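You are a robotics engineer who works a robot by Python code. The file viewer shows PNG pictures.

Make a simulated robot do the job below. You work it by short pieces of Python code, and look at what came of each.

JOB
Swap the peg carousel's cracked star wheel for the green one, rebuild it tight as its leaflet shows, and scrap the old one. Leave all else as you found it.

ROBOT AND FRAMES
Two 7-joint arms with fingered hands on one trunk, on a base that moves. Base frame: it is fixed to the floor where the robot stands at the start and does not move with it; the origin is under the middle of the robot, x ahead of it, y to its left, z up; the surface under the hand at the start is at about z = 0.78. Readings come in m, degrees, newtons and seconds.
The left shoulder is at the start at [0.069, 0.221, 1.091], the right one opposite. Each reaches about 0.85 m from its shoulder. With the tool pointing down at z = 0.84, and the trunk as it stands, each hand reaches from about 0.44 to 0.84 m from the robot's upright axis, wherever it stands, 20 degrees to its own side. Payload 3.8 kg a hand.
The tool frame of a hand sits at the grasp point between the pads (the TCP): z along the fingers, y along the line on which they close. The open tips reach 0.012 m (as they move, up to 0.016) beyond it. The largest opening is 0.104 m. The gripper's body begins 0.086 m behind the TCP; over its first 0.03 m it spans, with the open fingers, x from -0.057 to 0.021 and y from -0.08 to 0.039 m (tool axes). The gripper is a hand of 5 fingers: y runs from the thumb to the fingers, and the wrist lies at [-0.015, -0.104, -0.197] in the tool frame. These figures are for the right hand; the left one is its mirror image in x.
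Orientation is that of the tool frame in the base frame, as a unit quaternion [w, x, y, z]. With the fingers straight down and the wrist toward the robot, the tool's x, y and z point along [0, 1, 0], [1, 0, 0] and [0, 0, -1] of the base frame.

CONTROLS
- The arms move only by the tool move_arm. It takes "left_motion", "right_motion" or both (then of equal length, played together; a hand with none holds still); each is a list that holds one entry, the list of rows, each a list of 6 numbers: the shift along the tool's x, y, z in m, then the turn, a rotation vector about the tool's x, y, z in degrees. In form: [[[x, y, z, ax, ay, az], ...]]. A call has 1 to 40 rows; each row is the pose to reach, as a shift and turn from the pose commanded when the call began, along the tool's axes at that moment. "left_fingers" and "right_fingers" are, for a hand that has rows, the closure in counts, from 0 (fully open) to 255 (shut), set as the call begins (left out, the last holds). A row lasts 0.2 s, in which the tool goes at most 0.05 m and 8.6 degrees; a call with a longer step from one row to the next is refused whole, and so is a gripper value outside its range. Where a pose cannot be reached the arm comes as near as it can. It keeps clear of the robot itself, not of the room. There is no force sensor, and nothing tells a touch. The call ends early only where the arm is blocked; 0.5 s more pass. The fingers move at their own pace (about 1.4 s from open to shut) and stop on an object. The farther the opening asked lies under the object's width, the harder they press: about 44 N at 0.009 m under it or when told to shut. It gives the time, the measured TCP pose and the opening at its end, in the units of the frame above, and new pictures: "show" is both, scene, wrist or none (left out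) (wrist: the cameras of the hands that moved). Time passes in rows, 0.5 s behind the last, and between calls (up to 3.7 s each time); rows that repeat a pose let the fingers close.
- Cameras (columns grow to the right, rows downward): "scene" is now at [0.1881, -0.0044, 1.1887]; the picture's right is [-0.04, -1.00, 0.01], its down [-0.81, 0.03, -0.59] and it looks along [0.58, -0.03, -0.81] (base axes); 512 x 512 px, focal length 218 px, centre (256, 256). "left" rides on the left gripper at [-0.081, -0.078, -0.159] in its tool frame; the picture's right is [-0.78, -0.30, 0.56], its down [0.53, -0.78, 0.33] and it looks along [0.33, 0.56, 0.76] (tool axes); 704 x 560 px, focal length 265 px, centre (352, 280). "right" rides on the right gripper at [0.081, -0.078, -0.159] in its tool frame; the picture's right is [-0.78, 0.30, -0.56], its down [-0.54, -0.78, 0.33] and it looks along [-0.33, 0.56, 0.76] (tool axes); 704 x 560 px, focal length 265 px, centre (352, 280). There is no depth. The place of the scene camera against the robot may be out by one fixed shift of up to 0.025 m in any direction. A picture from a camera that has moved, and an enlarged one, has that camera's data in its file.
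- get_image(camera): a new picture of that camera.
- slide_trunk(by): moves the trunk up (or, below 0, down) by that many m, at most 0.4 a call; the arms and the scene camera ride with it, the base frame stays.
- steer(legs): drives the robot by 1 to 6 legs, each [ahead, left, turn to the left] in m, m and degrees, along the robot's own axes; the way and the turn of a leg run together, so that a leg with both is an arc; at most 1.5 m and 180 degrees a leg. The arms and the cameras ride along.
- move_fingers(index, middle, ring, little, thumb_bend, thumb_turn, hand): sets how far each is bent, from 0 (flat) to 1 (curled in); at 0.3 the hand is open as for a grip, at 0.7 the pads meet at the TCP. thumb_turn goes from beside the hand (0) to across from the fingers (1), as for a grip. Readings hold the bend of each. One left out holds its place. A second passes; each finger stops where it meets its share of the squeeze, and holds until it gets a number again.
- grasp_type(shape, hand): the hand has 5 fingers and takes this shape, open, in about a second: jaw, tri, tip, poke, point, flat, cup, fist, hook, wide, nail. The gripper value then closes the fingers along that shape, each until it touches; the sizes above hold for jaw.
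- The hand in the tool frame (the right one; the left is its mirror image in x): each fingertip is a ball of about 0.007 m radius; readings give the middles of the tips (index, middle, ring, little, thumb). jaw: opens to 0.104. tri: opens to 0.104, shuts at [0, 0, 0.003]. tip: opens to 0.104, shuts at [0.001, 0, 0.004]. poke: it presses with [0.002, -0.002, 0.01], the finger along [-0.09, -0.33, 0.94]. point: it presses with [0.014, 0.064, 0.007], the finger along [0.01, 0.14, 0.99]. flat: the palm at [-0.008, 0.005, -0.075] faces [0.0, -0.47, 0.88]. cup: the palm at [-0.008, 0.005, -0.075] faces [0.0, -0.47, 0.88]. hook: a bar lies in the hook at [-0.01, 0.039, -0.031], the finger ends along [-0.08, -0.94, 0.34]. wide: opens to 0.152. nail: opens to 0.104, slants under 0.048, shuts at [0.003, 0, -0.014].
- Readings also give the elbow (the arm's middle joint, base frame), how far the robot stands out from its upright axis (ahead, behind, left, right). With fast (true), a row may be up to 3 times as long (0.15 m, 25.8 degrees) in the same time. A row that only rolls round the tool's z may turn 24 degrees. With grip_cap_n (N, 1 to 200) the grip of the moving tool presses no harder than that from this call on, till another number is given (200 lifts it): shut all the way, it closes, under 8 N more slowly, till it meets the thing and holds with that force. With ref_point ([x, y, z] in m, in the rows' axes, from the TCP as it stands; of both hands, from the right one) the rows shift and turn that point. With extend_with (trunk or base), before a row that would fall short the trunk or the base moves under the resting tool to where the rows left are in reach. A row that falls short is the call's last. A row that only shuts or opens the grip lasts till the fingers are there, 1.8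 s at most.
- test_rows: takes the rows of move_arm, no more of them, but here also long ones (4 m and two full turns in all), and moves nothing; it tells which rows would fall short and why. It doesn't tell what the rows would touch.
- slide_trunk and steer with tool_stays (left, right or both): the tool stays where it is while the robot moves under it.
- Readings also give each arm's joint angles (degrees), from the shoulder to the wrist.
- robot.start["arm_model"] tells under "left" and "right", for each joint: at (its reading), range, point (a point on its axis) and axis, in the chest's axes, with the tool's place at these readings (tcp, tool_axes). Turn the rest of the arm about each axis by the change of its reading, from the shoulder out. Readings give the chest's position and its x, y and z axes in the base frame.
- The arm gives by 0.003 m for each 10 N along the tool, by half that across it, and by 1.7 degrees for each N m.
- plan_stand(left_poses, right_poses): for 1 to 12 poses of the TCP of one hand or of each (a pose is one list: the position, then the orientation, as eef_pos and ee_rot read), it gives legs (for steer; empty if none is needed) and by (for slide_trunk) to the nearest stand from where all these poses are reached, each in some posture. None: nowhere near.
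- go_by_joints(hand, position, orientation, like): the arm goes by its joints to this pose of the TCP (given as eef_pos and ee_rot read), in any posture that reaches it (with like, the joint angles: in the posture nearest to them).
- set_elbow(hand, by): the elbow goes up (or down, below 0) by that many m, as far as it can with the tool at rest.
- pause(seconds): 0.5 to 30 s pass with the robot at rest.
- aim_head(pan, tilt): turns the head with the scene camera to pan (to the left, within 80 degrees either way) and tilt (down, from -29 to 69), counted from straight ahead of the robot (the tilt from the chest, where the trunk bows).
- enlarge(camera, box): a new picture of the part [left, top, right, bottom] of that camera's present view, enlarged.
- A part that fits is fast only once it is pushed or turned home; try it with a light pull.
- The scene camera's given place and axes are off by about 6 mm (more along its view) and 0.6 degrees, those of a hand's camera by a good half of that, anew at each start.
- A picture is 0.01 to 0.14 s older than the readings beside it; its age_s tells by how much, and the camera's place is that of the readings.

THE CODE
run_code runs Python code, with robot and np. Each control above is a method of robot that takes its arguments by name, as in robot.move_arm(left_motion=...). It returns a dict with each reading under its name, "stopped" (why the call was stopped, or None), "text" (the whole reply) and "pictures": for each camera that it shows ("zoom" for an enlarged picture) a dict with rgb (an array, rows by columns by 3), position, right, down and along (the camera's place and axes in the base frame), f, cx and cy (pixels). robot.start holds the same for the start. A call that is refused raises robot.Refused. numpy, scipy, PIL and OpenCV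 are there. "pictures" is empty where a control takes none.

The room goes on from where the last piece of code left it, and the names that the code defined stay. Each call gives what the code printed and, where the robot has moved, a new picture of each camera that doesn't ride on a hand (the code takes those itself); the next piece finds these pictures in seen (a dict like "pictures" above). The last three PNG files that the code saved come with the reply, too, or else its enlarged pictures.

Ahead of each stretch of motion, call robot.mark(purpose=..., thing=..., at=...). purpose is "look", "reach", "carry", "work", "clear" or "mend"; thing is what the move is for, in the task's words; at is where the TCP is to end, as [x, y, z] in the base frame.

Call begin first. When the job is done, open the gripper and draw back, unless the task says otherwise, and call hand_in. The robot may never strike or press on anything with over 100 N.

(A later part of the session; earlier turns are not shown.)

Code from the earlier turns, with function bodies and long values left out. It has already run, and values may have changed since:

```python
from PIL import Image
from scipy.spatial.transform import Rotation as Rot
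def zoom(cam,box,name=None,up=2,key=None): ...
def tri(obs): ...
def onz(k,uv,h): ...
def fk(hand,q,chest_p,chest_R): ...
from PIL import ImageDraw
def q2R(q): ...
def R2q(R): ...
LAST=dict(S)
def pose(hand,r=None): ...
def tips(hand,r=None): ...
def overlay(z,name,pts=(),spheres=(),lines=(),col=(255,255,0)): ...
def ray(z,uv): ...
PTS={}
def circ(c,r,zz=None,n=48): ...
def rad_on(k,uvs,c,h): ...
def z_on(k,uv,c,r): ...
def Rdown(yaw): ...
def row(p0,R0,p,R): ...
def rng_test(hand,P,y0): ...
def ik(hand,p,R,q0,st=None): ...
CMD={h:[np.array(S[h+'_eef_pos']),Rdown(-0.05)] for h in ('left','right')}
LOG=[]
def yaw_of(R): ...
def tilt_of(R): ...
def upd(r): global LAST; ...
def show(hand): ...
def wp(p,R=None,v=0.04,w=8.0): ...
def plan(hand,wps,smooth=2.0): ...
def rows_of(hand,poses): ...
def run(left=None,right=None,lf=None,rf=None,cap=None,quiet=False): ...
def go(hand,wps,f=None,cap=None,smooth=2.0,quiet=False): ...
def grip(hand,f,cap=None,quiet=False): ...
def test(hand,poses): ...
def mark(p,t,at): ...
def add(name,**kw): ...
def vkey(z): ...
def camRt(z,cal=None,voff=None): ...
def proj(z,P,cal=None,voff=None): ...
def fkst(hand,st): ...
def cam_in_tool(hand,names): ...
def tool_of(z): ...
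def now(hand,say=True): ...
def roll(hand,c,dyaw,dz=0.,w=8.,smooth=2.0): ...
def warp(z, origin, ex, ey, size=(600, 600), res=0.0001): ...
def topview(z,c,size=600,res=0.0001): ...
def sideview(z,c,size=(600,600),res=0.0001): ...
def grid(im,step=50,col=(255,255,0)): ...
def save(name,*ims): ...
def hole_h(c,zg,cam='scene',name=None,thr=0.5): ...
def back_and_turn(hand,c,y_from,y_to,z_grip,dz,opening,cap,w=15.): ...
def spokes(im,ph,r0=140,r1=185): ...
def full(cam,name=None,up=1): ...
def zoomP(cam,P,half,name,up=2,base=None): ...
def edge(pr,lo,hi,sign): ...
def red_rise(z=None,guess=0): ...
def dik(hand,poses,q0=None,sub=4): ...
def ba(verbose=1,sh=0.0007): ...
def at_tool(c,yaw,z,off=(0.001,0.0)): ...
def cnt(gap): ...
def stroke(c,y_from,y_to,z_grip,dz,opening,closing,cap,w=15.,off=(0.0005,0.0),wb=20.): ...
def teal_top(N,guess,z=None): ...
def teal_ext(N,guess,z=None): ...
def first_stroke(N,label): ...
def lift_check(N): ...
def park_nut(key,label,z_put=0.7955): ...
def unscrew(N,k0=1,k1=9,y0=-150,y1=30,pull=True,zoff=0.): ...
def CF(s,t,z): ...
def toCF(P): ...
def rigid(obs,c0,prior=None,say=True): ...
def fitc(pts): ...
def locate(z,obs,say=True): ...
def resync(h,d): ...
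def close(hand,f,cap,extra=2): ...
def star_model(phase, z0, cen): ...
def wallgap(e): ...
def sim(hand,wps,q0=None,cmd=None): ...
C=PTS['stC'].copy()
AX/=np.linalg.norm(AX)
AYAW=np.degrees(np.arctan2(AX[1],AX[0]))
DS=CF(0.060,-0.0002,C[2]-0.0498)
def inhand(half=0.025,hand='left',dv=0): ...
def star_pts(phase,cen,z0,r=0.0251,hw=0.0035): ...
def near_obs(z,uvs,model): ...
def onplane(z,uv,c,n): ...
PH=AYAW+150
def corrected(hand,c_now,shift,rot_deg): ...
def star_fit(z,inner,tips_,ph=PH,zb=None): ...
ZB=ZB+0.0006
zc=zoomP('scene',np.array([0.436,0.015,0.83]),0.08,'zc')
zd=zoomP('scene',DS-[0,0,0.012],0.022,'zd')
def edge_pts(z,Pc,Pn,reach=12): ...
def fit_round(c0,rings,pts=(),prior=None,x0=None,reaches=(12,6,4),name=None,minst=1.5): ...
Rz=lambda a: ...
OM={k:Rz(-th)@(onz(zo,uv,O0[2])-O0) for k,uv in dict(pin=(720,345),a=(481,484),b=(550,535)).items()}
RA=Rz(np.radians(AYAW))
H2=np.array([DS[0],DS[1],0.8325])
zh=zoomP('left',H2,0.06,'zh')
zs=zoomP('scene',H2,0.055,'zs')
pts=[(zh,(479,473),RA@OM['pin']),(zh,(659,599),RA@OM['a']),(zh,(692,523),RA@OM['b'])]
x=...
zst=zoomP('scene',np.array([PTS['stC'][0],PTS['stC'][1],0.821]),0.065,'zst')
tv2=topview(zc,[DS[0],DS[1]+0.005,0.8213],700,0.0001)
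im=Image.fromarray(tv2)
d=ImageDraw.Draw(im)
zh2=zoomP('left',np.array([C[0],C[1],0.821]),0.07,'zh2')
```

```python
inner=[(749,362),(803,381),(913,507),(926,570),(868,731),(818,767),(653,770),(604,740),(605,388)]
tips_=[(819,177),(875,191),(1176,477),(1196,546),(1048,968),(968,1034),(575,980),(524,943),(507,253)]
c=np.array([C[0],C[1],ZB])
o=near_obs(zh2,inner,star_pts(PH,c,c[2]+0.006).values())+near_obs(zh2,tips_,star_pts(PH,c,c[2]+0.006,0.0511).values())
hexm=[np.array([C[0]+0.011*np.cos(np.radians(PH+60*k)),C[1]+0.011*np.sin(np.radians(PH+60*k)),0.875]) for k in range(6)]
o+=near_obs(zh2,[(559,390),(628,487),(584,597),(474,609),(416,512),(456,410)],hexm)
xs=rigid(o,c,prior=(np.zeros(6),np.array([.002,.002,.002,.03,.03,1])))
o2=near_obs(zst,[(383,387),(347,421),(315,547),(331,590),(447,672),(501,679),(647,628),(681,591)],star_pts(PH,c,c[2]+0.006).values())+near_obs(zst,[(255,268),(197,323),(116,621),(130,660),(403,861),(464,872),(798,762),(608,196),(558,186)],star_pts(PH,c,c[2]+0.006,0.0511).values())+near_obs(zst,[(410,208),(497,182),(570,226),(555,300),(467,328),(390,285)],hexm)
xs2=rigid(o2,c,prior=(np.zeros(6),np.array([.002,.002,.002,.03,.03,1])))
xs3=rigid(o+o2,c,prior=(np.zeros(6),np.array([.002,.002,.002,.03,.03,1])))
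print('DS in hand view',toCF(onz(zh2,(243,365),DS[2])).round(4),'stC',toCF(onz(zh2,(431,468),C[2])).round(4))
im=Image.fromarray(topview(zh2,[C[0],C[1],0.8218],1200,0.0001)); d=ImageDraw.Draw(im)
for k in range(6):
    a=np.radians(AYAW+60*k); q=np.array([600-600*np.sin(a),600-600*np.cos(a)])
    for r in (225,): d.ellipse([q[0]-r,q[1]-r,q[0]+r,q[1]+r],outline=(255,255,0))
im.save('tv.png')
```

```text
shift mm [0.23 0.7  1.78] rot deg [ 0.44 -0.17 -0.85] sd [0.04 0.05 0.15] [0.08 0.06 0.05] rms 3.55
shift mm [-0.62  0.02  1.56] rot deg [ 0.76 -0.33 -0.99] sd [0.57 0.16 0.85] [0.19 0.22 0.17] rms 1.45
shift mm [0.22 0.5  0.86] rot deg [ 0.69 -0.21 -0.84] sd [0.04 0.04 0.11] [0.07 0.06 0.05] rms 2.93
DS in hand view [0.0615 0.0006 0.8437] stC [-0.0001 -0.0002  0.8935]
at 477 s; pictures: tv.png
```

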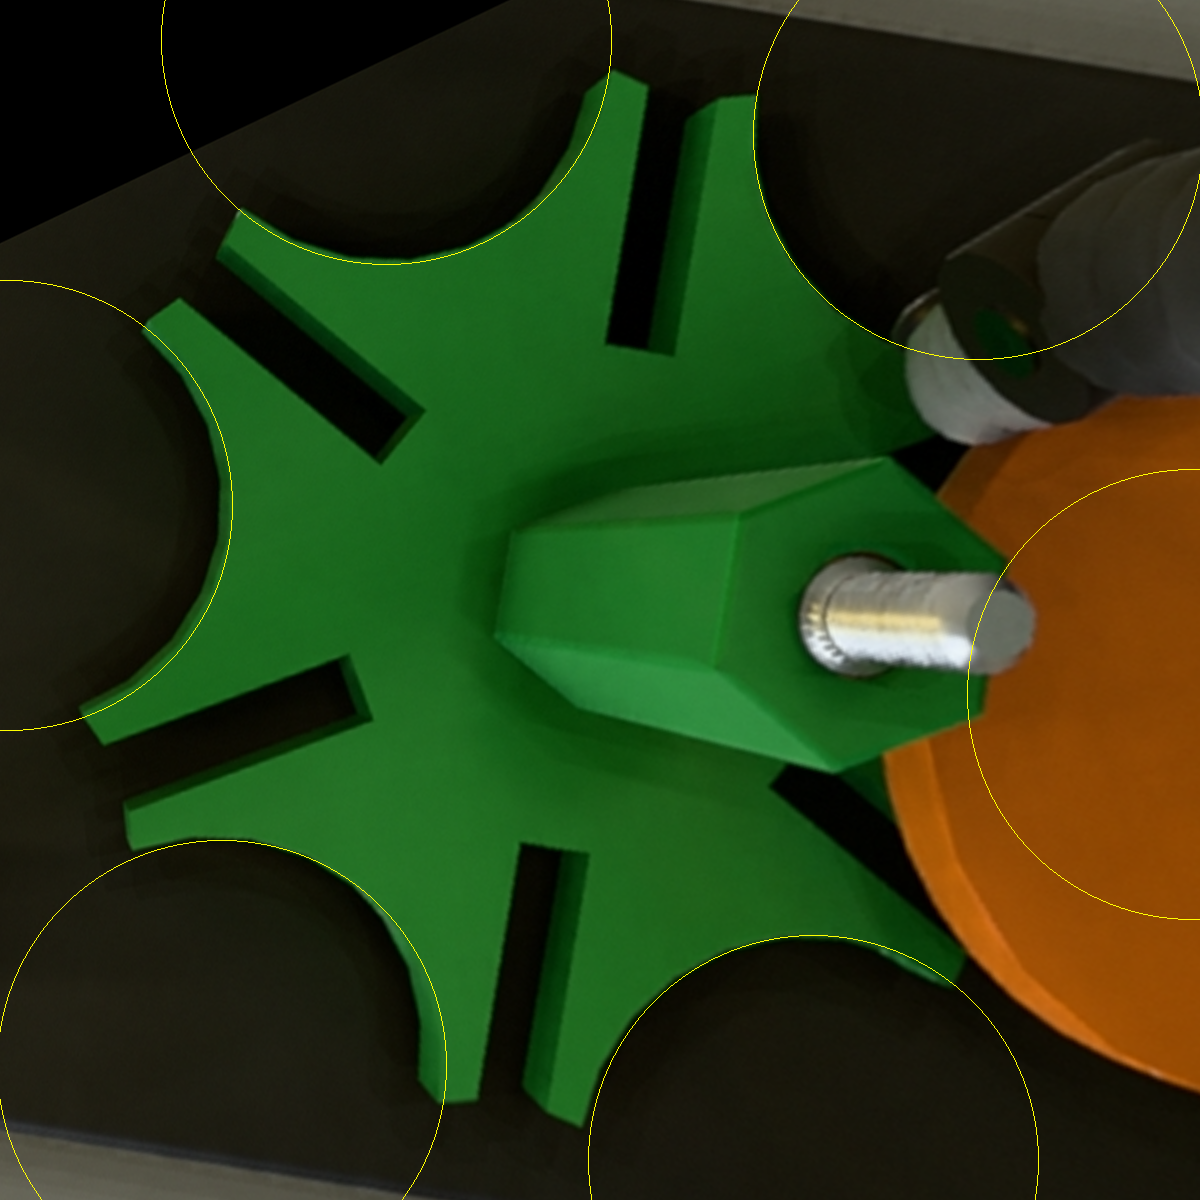

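```python
for i,(h,c_,st) in list(enumerate(LOG))[-32:]:
    print(i,h,c_[0].round(4),round(yaw_of(c_[1]),1),st[h+'_finger_gap'],np.array(st[h+'_fingertips'])[[0,1,4]].round(4).tolist())
```

```text
127 left [ 0.4304 -0.0165  0.852 ] -140.0 0.0858 [[-0.0095, 0.0506, 0.0038], [0.0088, 0.0517, 0.0037], [0.0001, -0.0512, 0.0025]]
128 left [ 0.4304 -0.0165  0.832 ] -140.0 0.0858 [[-0.0095, 0.0506, 0.0038], [0.0088, 0.0517, 0.0037], [0.0001, -0.0512, 0.0025]]
129 left [ 0.4304 -0.0165  0.832 ] -140.0 0.0656 [[-0.0086, 0.0404, 0.0043], [0.009, 0.0405, 0.0029], [-0.0001, -0.0412, 0.0034]]
130 left [ 0.4304 -0.0165  0.89  ] -140.0 0.0654 [[-0.0086, 0.0404, 0.0043], [0.009, 0.0405, 0.0029], [-0.0008, -0.0404, 0.0033]]
131 left [ 0.545  -0.15    0.7985] -90.0 0.0651 [[-0.0086, 0.0404, 0.0043], [0.009, 0.0405, 0.0029], [-0.0005, -0.0397, 0.0027]]
132 left [ 0.545  -0.15    0.7985] -90.0 0.0878 [[-0.0091, 0.0511, 0.0042], [0.0088, 0.0517, 0.0037], [-0.0001, -0.0524, 0.0031]]
133 left [0.47 0.27 0.93] -50.0 0.0878 [[-0.0091, 0.0511, 0.0042], [0.0088, 0.0517, 0.0037], [-0.0001, -0.0524, 0.0031]]
134 right [ 0.465 -0.02   0.995] 14.0 0.0351 [[0.009, 0.0251, 0.0038], [-0.0085, 0.0255, 0.0045], [0.0002, -0.0261, 0.0026]]
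135 right [0.4405 0.0427 0.888 ] 19.5 0.0349 [[0.009, 0.0251, 0.0038], [-0.0085, 0.0255, 0.0045], [0.0002, -0.0261, 0.0026]]
136 right [0.4405 0.0426 0.8665] 19.5 0.0349 [[0.009, 0.0251, 0.0038], [-0.0085, 0.0255, 0.0045], [0.0002, -0.0261, 0.0026]]
137 right [0.4405 0.0426 0.8665] 19.5 0.0156 [[0.0078, 0.0119, 0.0023], [-0.0103, 0.0137, 0.0031], [0.001, -0.0141, 0.0014]]
138 right [0.4405 0.0426 0.9625] 19.5 0.0141 [[0.0086, 0.0127, 0.0029], [-0.0091, 0.0144, 0.0036], [0.0004, -0.0148, 0.003]]
139 right [ 0.742 -0.406  0.885] -18.0 0.0133 [[0.0086, 0.0119, 0.0035], [-0.0091, 0.0144, 0.0036], [0.0004, -0.0148, 0.003]]
140 right [ 0.7448 -0.4104  0.8355] -18.0 0.0131 [[0.0094, 0.0124, 0.004], [-0.0081, 0.0138, 0.0037], [0.0004, -0.0148, 0.003]]
141 right [ 0.7448 -0.4104  0.8355] -18.0 0.035 [[0.0083, 0.0244, 0.0036], [-0.0072, 0.0253, 0.004], [0.0001, -0.0257, 0.0026]]
142 right [ 0.6716 -0.1724  0.862 ] 12.0 0.0353 [[0.0083, 0.0244, 0.0036], [-0.0072, 0.0253, 0.004], [0.0001, -0.0257, 0.0026]]
143 right [ 0.6572 -0.2406  0.853 ] 8.0 0.0353 [[0.0083, 0.0244, 0.0036], [-0.0072, 0.0253, 0.004], [0.0001, -0.0257, 0.0026]]
144 right [ 0.657  -0.2392  0.8341] 8.0 0.0353 [[0.0083, 0.0244, 0.0036], [-0.0072, 0.0253, 0.004], [0.0001, -0.0257, 0.0026]]
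145 right [ 0.657  -0.2392  0.8341] 8.0 0.0173 [[0.009, 0.0143, 0.0023], [-0.0098, 0.0153, 0.0032], [-0.0002, -0.0116, 0.0026]]
146 right [ 0.657  -0.2392  0.8641] 8.0 0.0173 [[0.009, 0.0143, 0.0023], [-0.0098, 0.0153, 0.0032], [-0.0002, -0.0116, 0.0026]]
147 right [0.4405 0.0426 0.9525] 21.0 0.0166 [[0.008, 0.0132, 0.0023], [-0.0082, 0.0147, 0.0028], [-0.0009, -0.0131, 0.0014]]
148 right [0.4403 0.0417 0.9165] 23.1 0.0166 [[0.008, 0.0132, 0.0023], [-0.0082, 0.0147, 0.0028], [-0.0009, -0.0131, 0.0014]]
149 right [0.4403 0.0417 0.865 ] 23.1 0.0164 [[0.008, 0.0132, 0.0023], [-0.0088, 0.0151, 0.003], [-0.0009, -0.0131, 0.0014]]
150 right [0.4403 0.0417 0.867 ] 25.7 0.0161 [[0.008, 0.0132, 0.0023], [-0.0088, 0.0151, 0.003], [-0.0009, -0.0131, 0.0014]]
151 right [0.4403 0.0417 0.867 ] 25.7 0.0378 [[0.009, 0.0274, 0.0033], [-0.0092, 0.0261, 0.0032], [0.0001, -0.0267, 0.0024]]
152 right [ 0.585 -0.21   1.12 ] 8.0 0.0381 [[0.009, 0.0274, 0.0033], [-0.0092, 0.0261, 0.0032], [0.0001, -0.0267, 0.0024]]
153 left [ 0.5455 -0.1513  0.835 ] -91.0 0.0878 [[-0.0091, 0.0511, 0.0042], [0.0088, 0.0517, 0.0037], [-0.0001, -0.0524, 0.0031]]
154 left [ 0.5455 -0.1513  0.797 ] -91.0 0.0878 [[-0.0091, 0.0511, 0.0042], [0.0088, 0.0517, 0.0037], [-0.0001, -0.0524, 0.0031]]
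155 left [ 0.5455 -0.1513  0.797 ] -91.0 0.0645 [[-0.0091, 0.0397, 0.0034], [0.0094, 0.0387, 0.0038], [-0.0001, -0.0405, 0.0027]]
156 left [ 0.4308 -0.0166  0.867 ] -140.0 0.0648 [[-0.0091, 0.0397, 0.0034], [0.0088, 0.0399, 0.0038], [-0.0001, -0.0405, 0.0027]]
157 left [ 0.4322 -0.0166  0.853 ] -140.0 0.0648 [[-0.0091, 0.0397, 0.0034], [0.0088, 0.0399, 0.0038], [-0.0006, -0.0396, 0.0031]]
158 left [ 0.4324 -0.0167  0.8295] -140.0 0.0647 [[-0.0091, 0.0397, 0.0034], [0.0088, 0.0399, 0.0038], [0.0013, -0.0408, 0.0034]]
at 477 s; pictures: none, as the robot has not moved
```

```python
mark('mend','star wheel phase under the orange driver',[C[0],C[1],0.867])
p1,R1=CMD['left']
go('left',[wp([p1[0]-0.0006,p1[1]-0.0006,0.8350],R1,v=0.004)],smooth=1)
run(left=[tuple(CMD['left'])]*2,lf=60)
H2=np.array([DS[0],DS[1],0.8325])
zh=zoomP('left',H2,0.06,'zh'); zs=zoomP('scene',H2,0.055,'zs')
overlay(zs,'zs',lines=[circ(H2,0.036)],pts=[H2+RA@OM['a'],H2+RA@OM['b']])
```

```text
left t 478.3 p [ 0.4329 -0.0167  0.8365] yaw -139.8 err mm [1.1 0.6 1.5] deg [-0.1  0.1  0.2] gap 0.0647 
left t 480.1 p [ 0.4315 -0.0176  0.8345] yaw -139.8 err mm [-0.3 -0.3 -0.5] deg [-0.1  0.1  0.2] gap 0.0789
at 480 s; pictures: scene, zh.png, zs.png
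```

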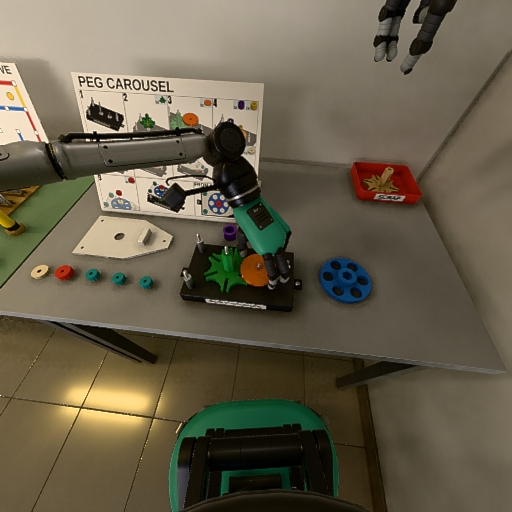

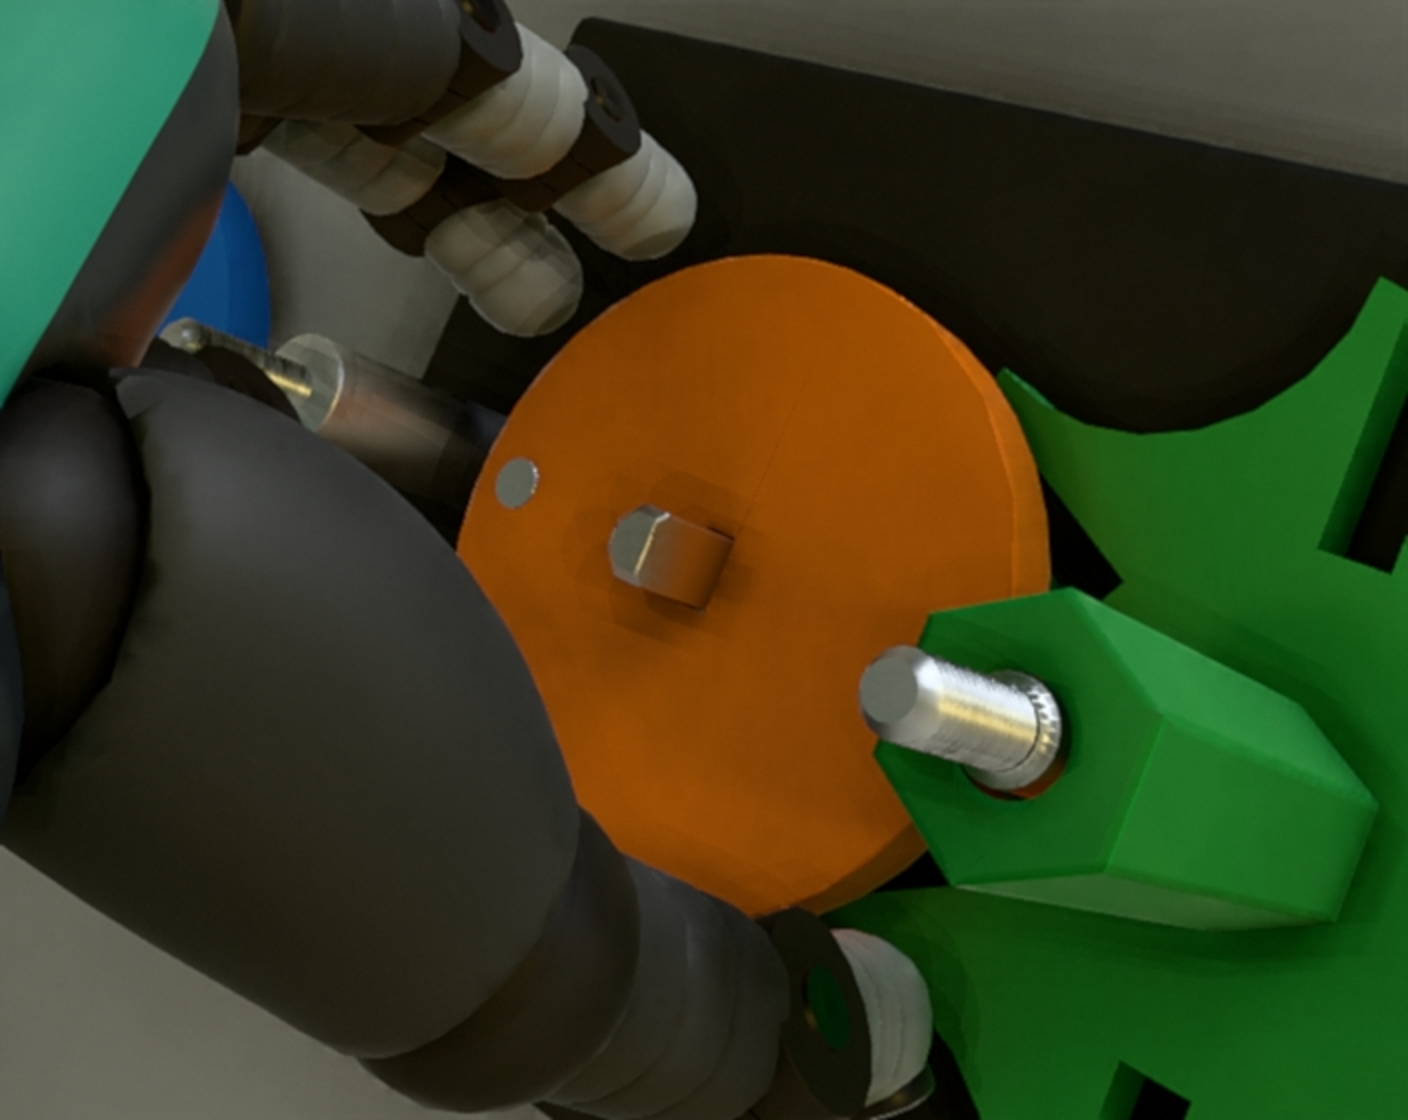

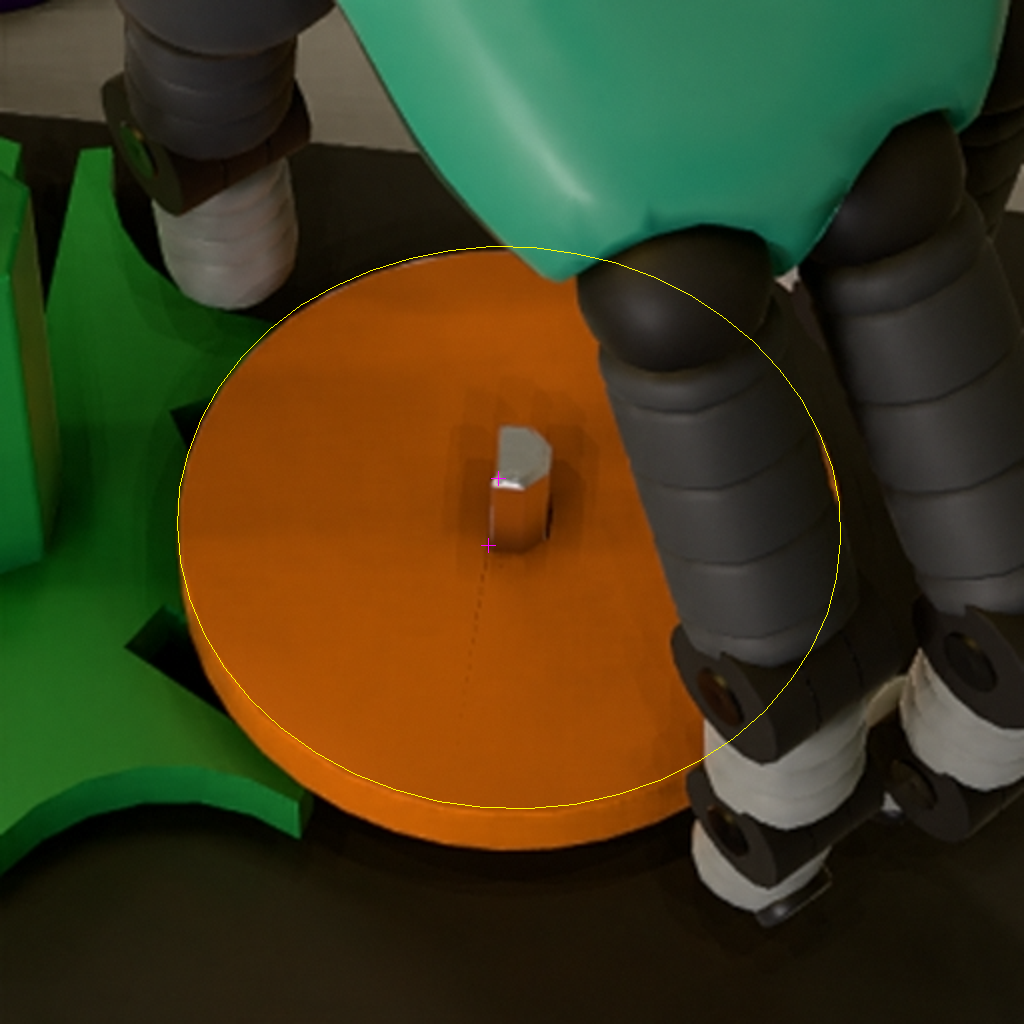

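```python
PU=np.array([0.5615,0.046,0.8055])
mark('reach','purple spacer',[PU[0],PU[1],0.804])
p1,R1=CMD['left']
go('left',[wp([p1[0],p1[1],0.875],R1,v=0.02),wp([0.50,0.012,0.885],-120,v=0.035),wp([PU[0],PU[1],0.865],-100,v=0.03),wp([PU[0],PU[1],0.84],-100,v=0.015)],smooth=2.5)
zh=zoomP('left',PU,0.035,'zh'); zs=zoomP('scene',PU,0.035,'zs')
x=fit_round(PU,[(zh,0.017,0,0,355),(zs,0.017,0,0,355)],prior=(np.zeros(6),np.array([.01,.01,.0007,.002,.002,.001])),reaches=(40,12,5),name='fo')
zc=zoomP('scene',np.array([0.436,0.015,0.83]),0.08,'zc')
```

```text
left t 482.9 p [0.5615 0.0483 0.8405] yaw -100.0 err mm [0.  2.3 0.5] deg [-0.22  0.13  0.02] gap 0.0787 
shift mm [ 1.17 -0.17 -0.71] rot deg [-0.08 -0.01  0.  ] sd [0.07 0.07 0.13] [0.14 0.11 0.06] rms 0.34 n 146
at 483 s; pictures: scene, fo0.png, fo1.png, zc.png
```

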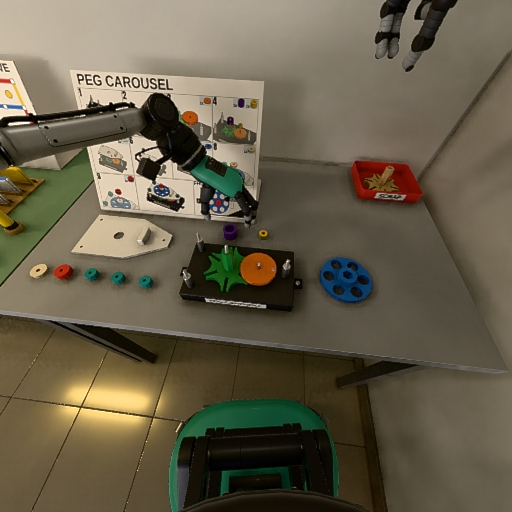

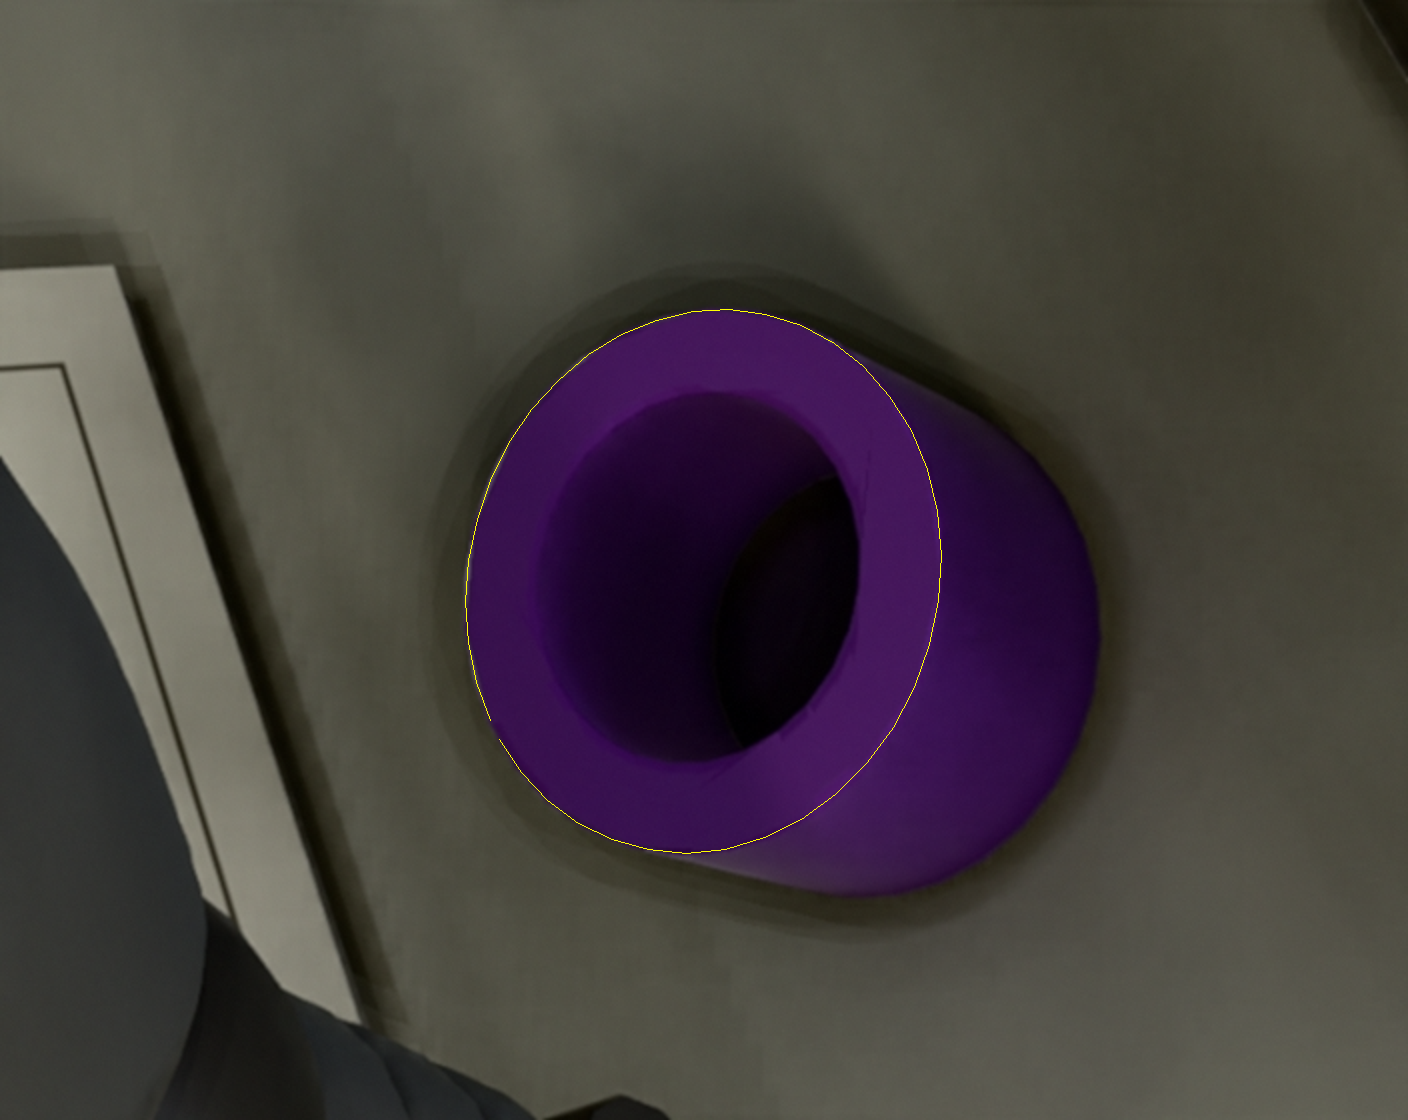

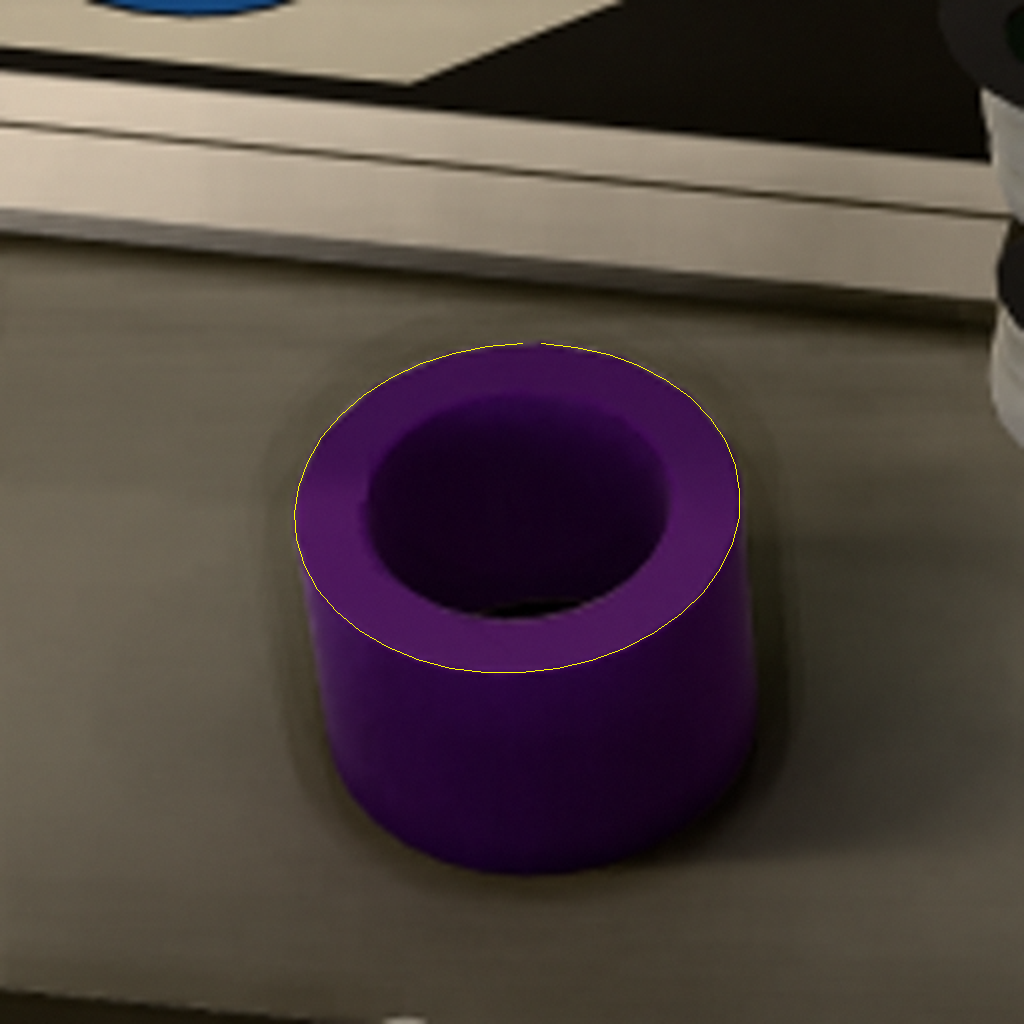

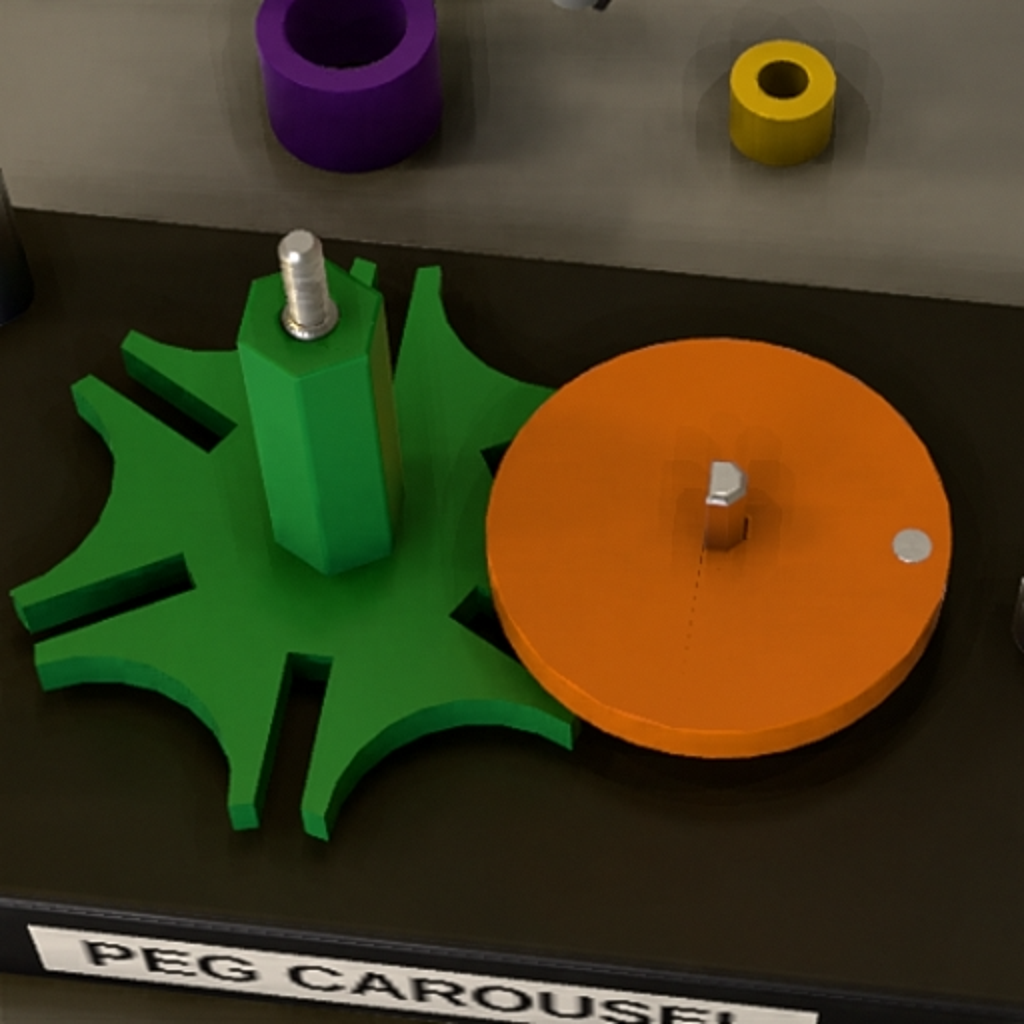

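```python
hx=np.array([onz(zc,uv,0.875) for uv in [(253,282),(383,293),(370,357),(298,376),(238,344)]]); print('hex',fitc(hx), C)
go('left',[wp([0.5622,0.0458,0.8035],-100,v=0.015)],f=132)
close('left',192,12,2)
assert 0.022<LAST['left_finger_gap']<0.034
mark('carry','purple spacer',[C[0],C[1],0.845])
go('left',[wp([0.560,0.0458,0.84],-100,v=0.02),wp([0.52,0.045,0.925],-100,v=0.035),wp([C[0],C[1],0.937],-100,v=0.03),wp([C[0],C[1],0.9045],-100,v=0.008)],smooth=2)
H=np.array([C[0],C[1],0.906])
zh=zoomP('left',H-[0,0,0.015],0.04,'zh'); zs=zoomP('scene',H-[0,0,0.015],0.035,'zs')
```

```text
hex (array([0.4411, 0.0427, 0.011 ]), np.float64(0.00042698669049571515)) [0.4405 0.0426 0.8935]
left t 484.3 p [0.5634 0.0469 0.8031] yaw -100.1 err mm [ 1.2  1.1 -0.4] deg [-0.1   0.12 -0.1 ] gap 0.0498 
left t 486.2 p [0.5637 0.047  0.8026] yaw -100.1 err mm [ 1.5  1.2 -0.9] deg [-0.1   0.12 -0.1 ] gap 0.0288 
  tips [[-0.0079, 0.0205, 0.004], [0.0083, 0.0205, 0.0033], [-0.0003, -0.0218, 0.0027]]
left t 489.3 p [0.4409 0.042  0.9037] yaw -100.1 err mm [ 0.4 -0.6 -0.8] deg [-0.09  0.24 -0.1 ] gap 0.0288
at 489 s; pictures: scene, zh.png, zs.png
```

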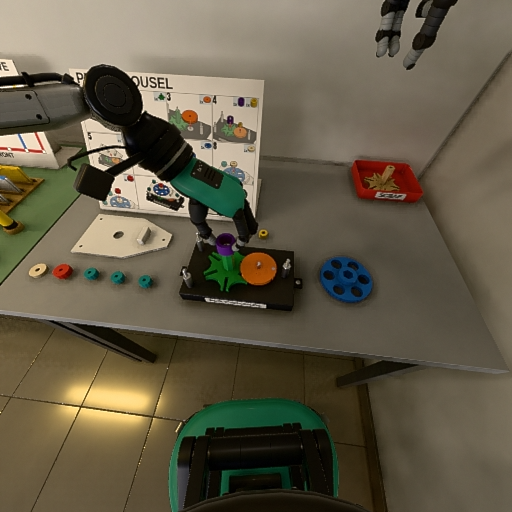

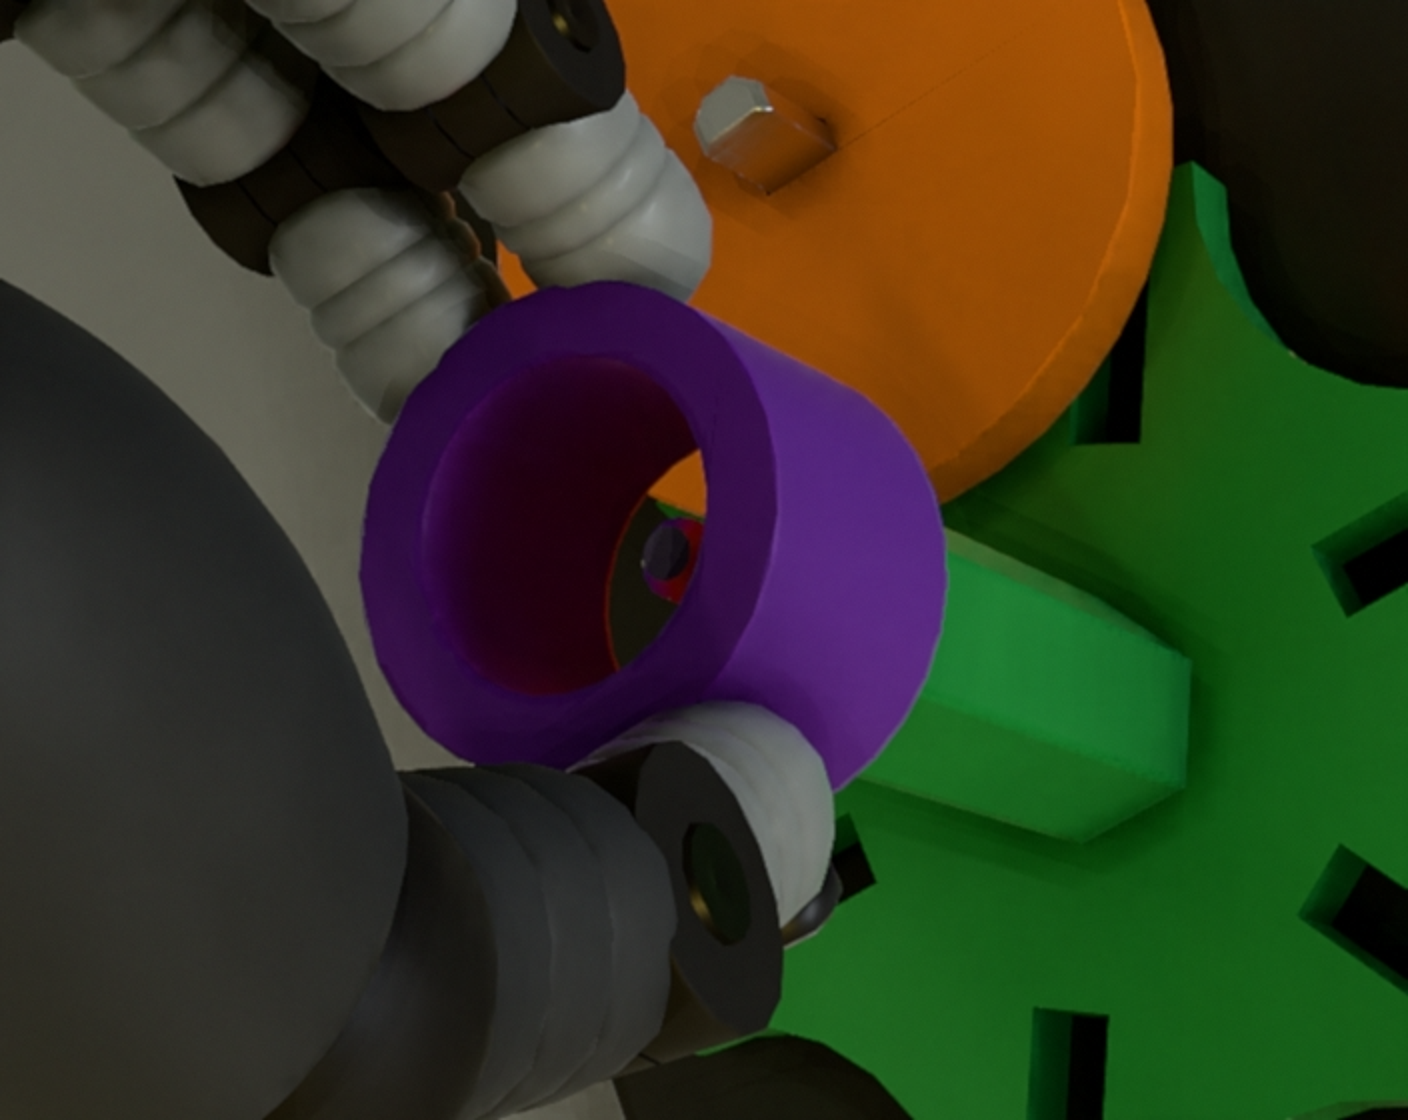

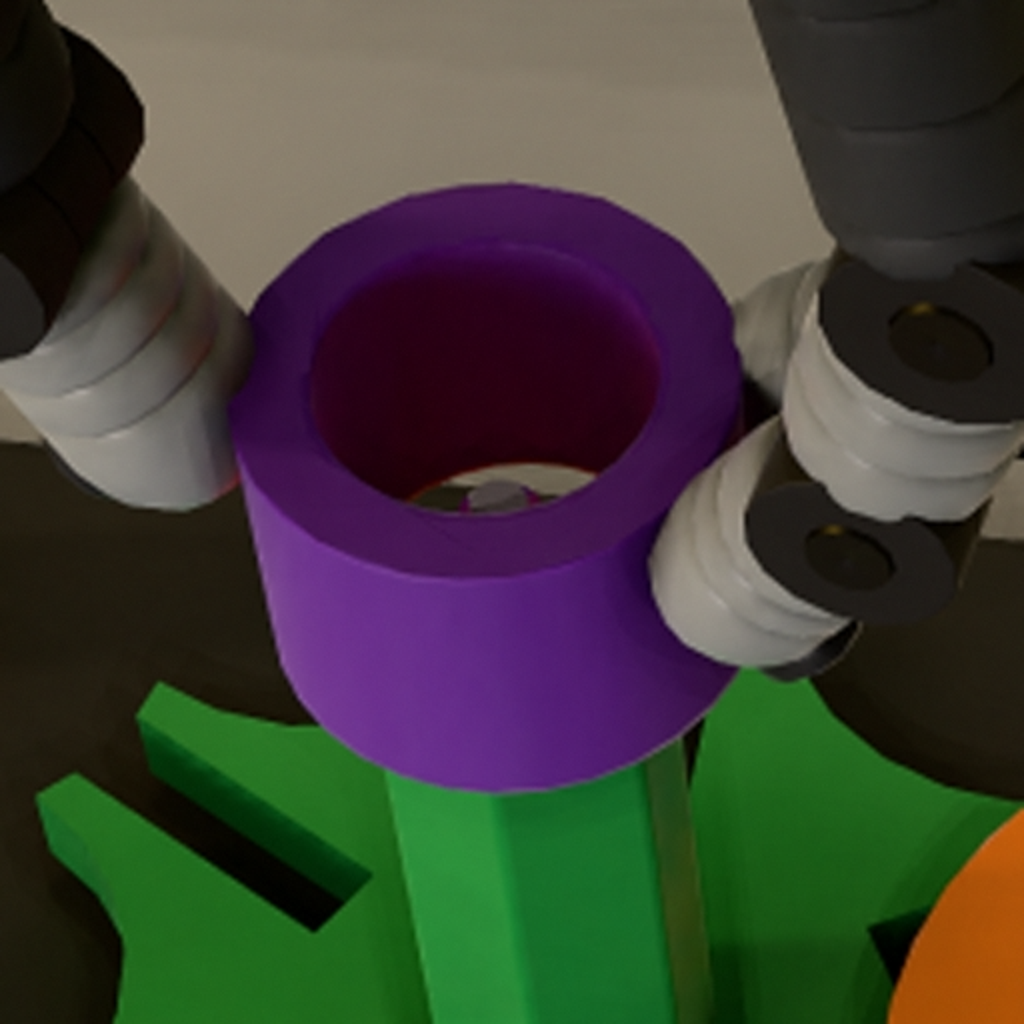

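```python
print(proj(zs,C))
Dtop=DS+AX*0.0007
locate(zh,[(C,(666,553)),(Dtop,(731,110))])
x=fit_round(H,[(zh,0.017,0,-20,200),(zh,0.0115,0,60,200),(zh,0.017,-0.0245,130,200),(zs,0.017,0,-60,60),(zs,0.017,0,120,220),(zs,0.017,-0.0245,130,230)],reaches=(30,12,5),name='fo')
Rr=Rot.from_rotvec(x[3:]).as_matrix(); top=H+x[:3]; bot=top+Rr@[0,0,-0.0245]; print('top',top.round(4),'bottom',bot.round(4))
```

```text
[501.5835 499.5613]
cam corr [-0.78  0.41 -0.81] rms 0.48 true-cmd [ 0.03  0.69 -1.75] [-0.02  0.24 -0.15]
shift mm [ 0.87 -0.13 -0.21] rot deg [-0.16 -0.15 -4.98] sd [0.07 0.08 0.14] [0.33 0.17 1.27] rms 0.41 n 150
top [0.4413 0.0424 0.9058] bottom [0.4414 0.0424 0.8813]
at 489 s; pictures: fo0.png, fo1.png
```

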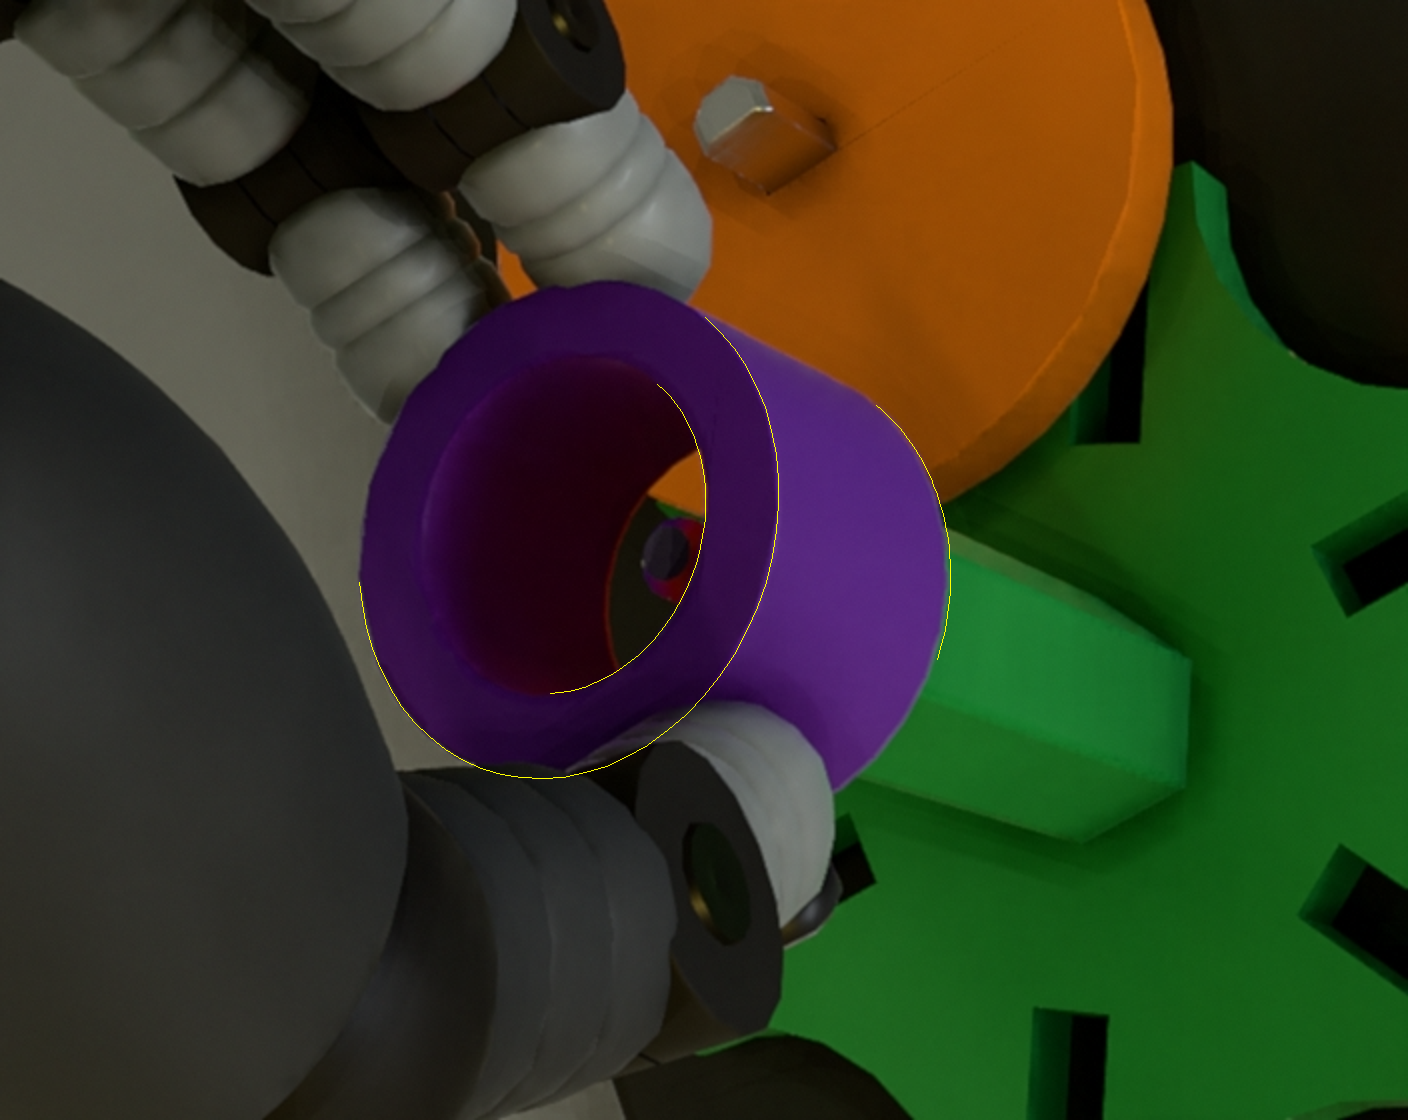

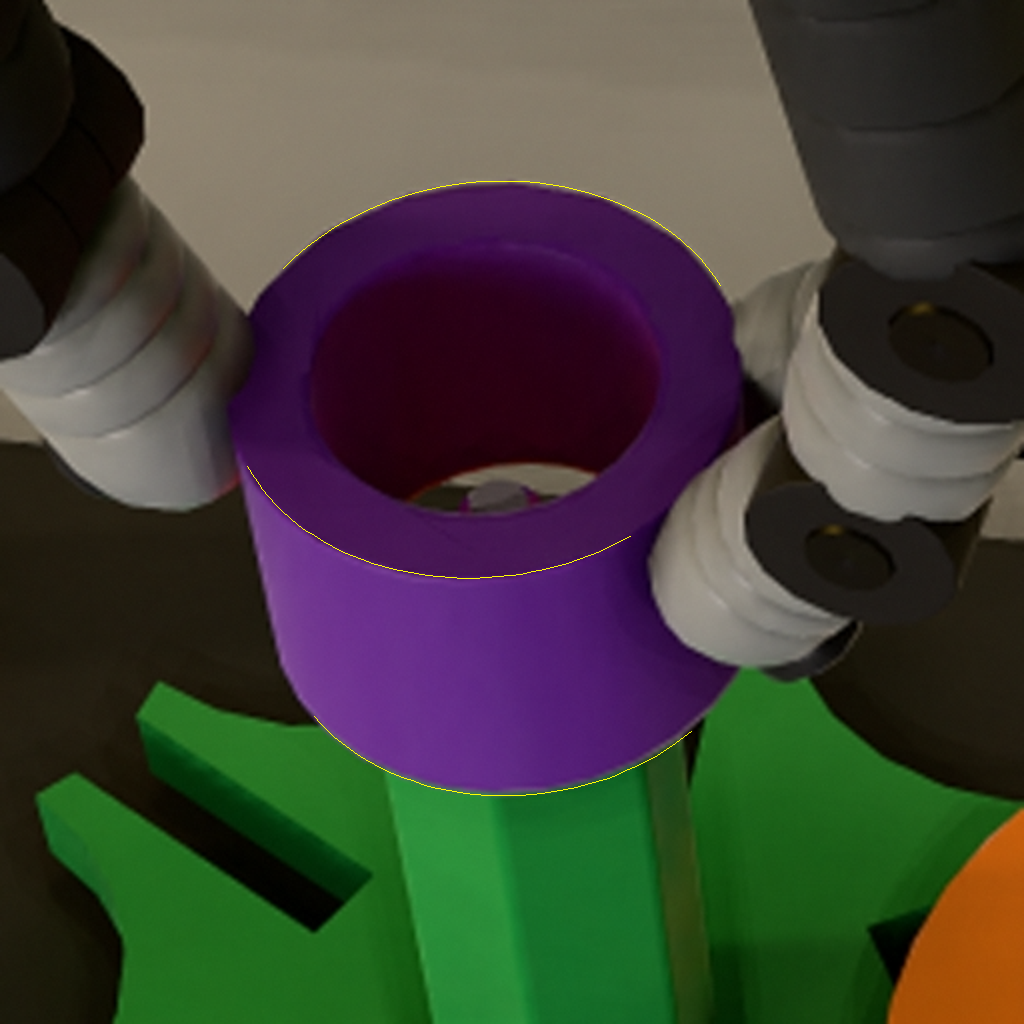

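```python
p1,R1=CMD['left']; p1=p1+[-0.0005,0.0004,0]
go('left',[wp(p1-[0,0,0.003],R1,v=0.003),wp(p1-[0,0,0.012],R1,v=0.003)])
H2=np.array([0.4409,0.0428,top[2]-0.012])
zs=zoomP('scene',H2-[0,0,0.012],0.035,'zs')
x=fit_round(H2,[(zs,0.017,0,-60,60),(zs,0.017,0,120,220),(zs,0.017,-0.0245,130,230)],reaches=(40,12,5),prior=(np.zeros(6),np.array([.0002,.001,.01,.01,.01,.001])),name='fo')
if x[2]<0.0015:
    go('left',[wp([p1[0],p1[1],0.853],R1,v=0.009),wp([p1[0],p1[1],0.8452],R1,v=0.004)])
    zs=zoomP('scene',np.array([C[0],C[1],0.84]),0.045,'zs')
```

```text
left t 490.8 p [0.4407 0.0442 0.8911] yaw -100.1 err mm [ 0.7  1.2 -1.4] deg [-0.1   0.12 -0.1 ] gap 0.0288 
shift mm [0.09 0.68 0.42] rot deg [-0.13 -0.19 -0.  ] sd [0.22 0.12 0.3 ] [0.43 0.31 0.06] rms 0.27 n 70
left t 493.1 p [0.4409 0.0436 0.8438] yaw -100.1 err mm [ 0.9  0.6 -1.4] deg [-0.1   0.12 -0.1 ] gap 0.0281
at 493 s; pictures: scene, fo0.png, zs.png
```

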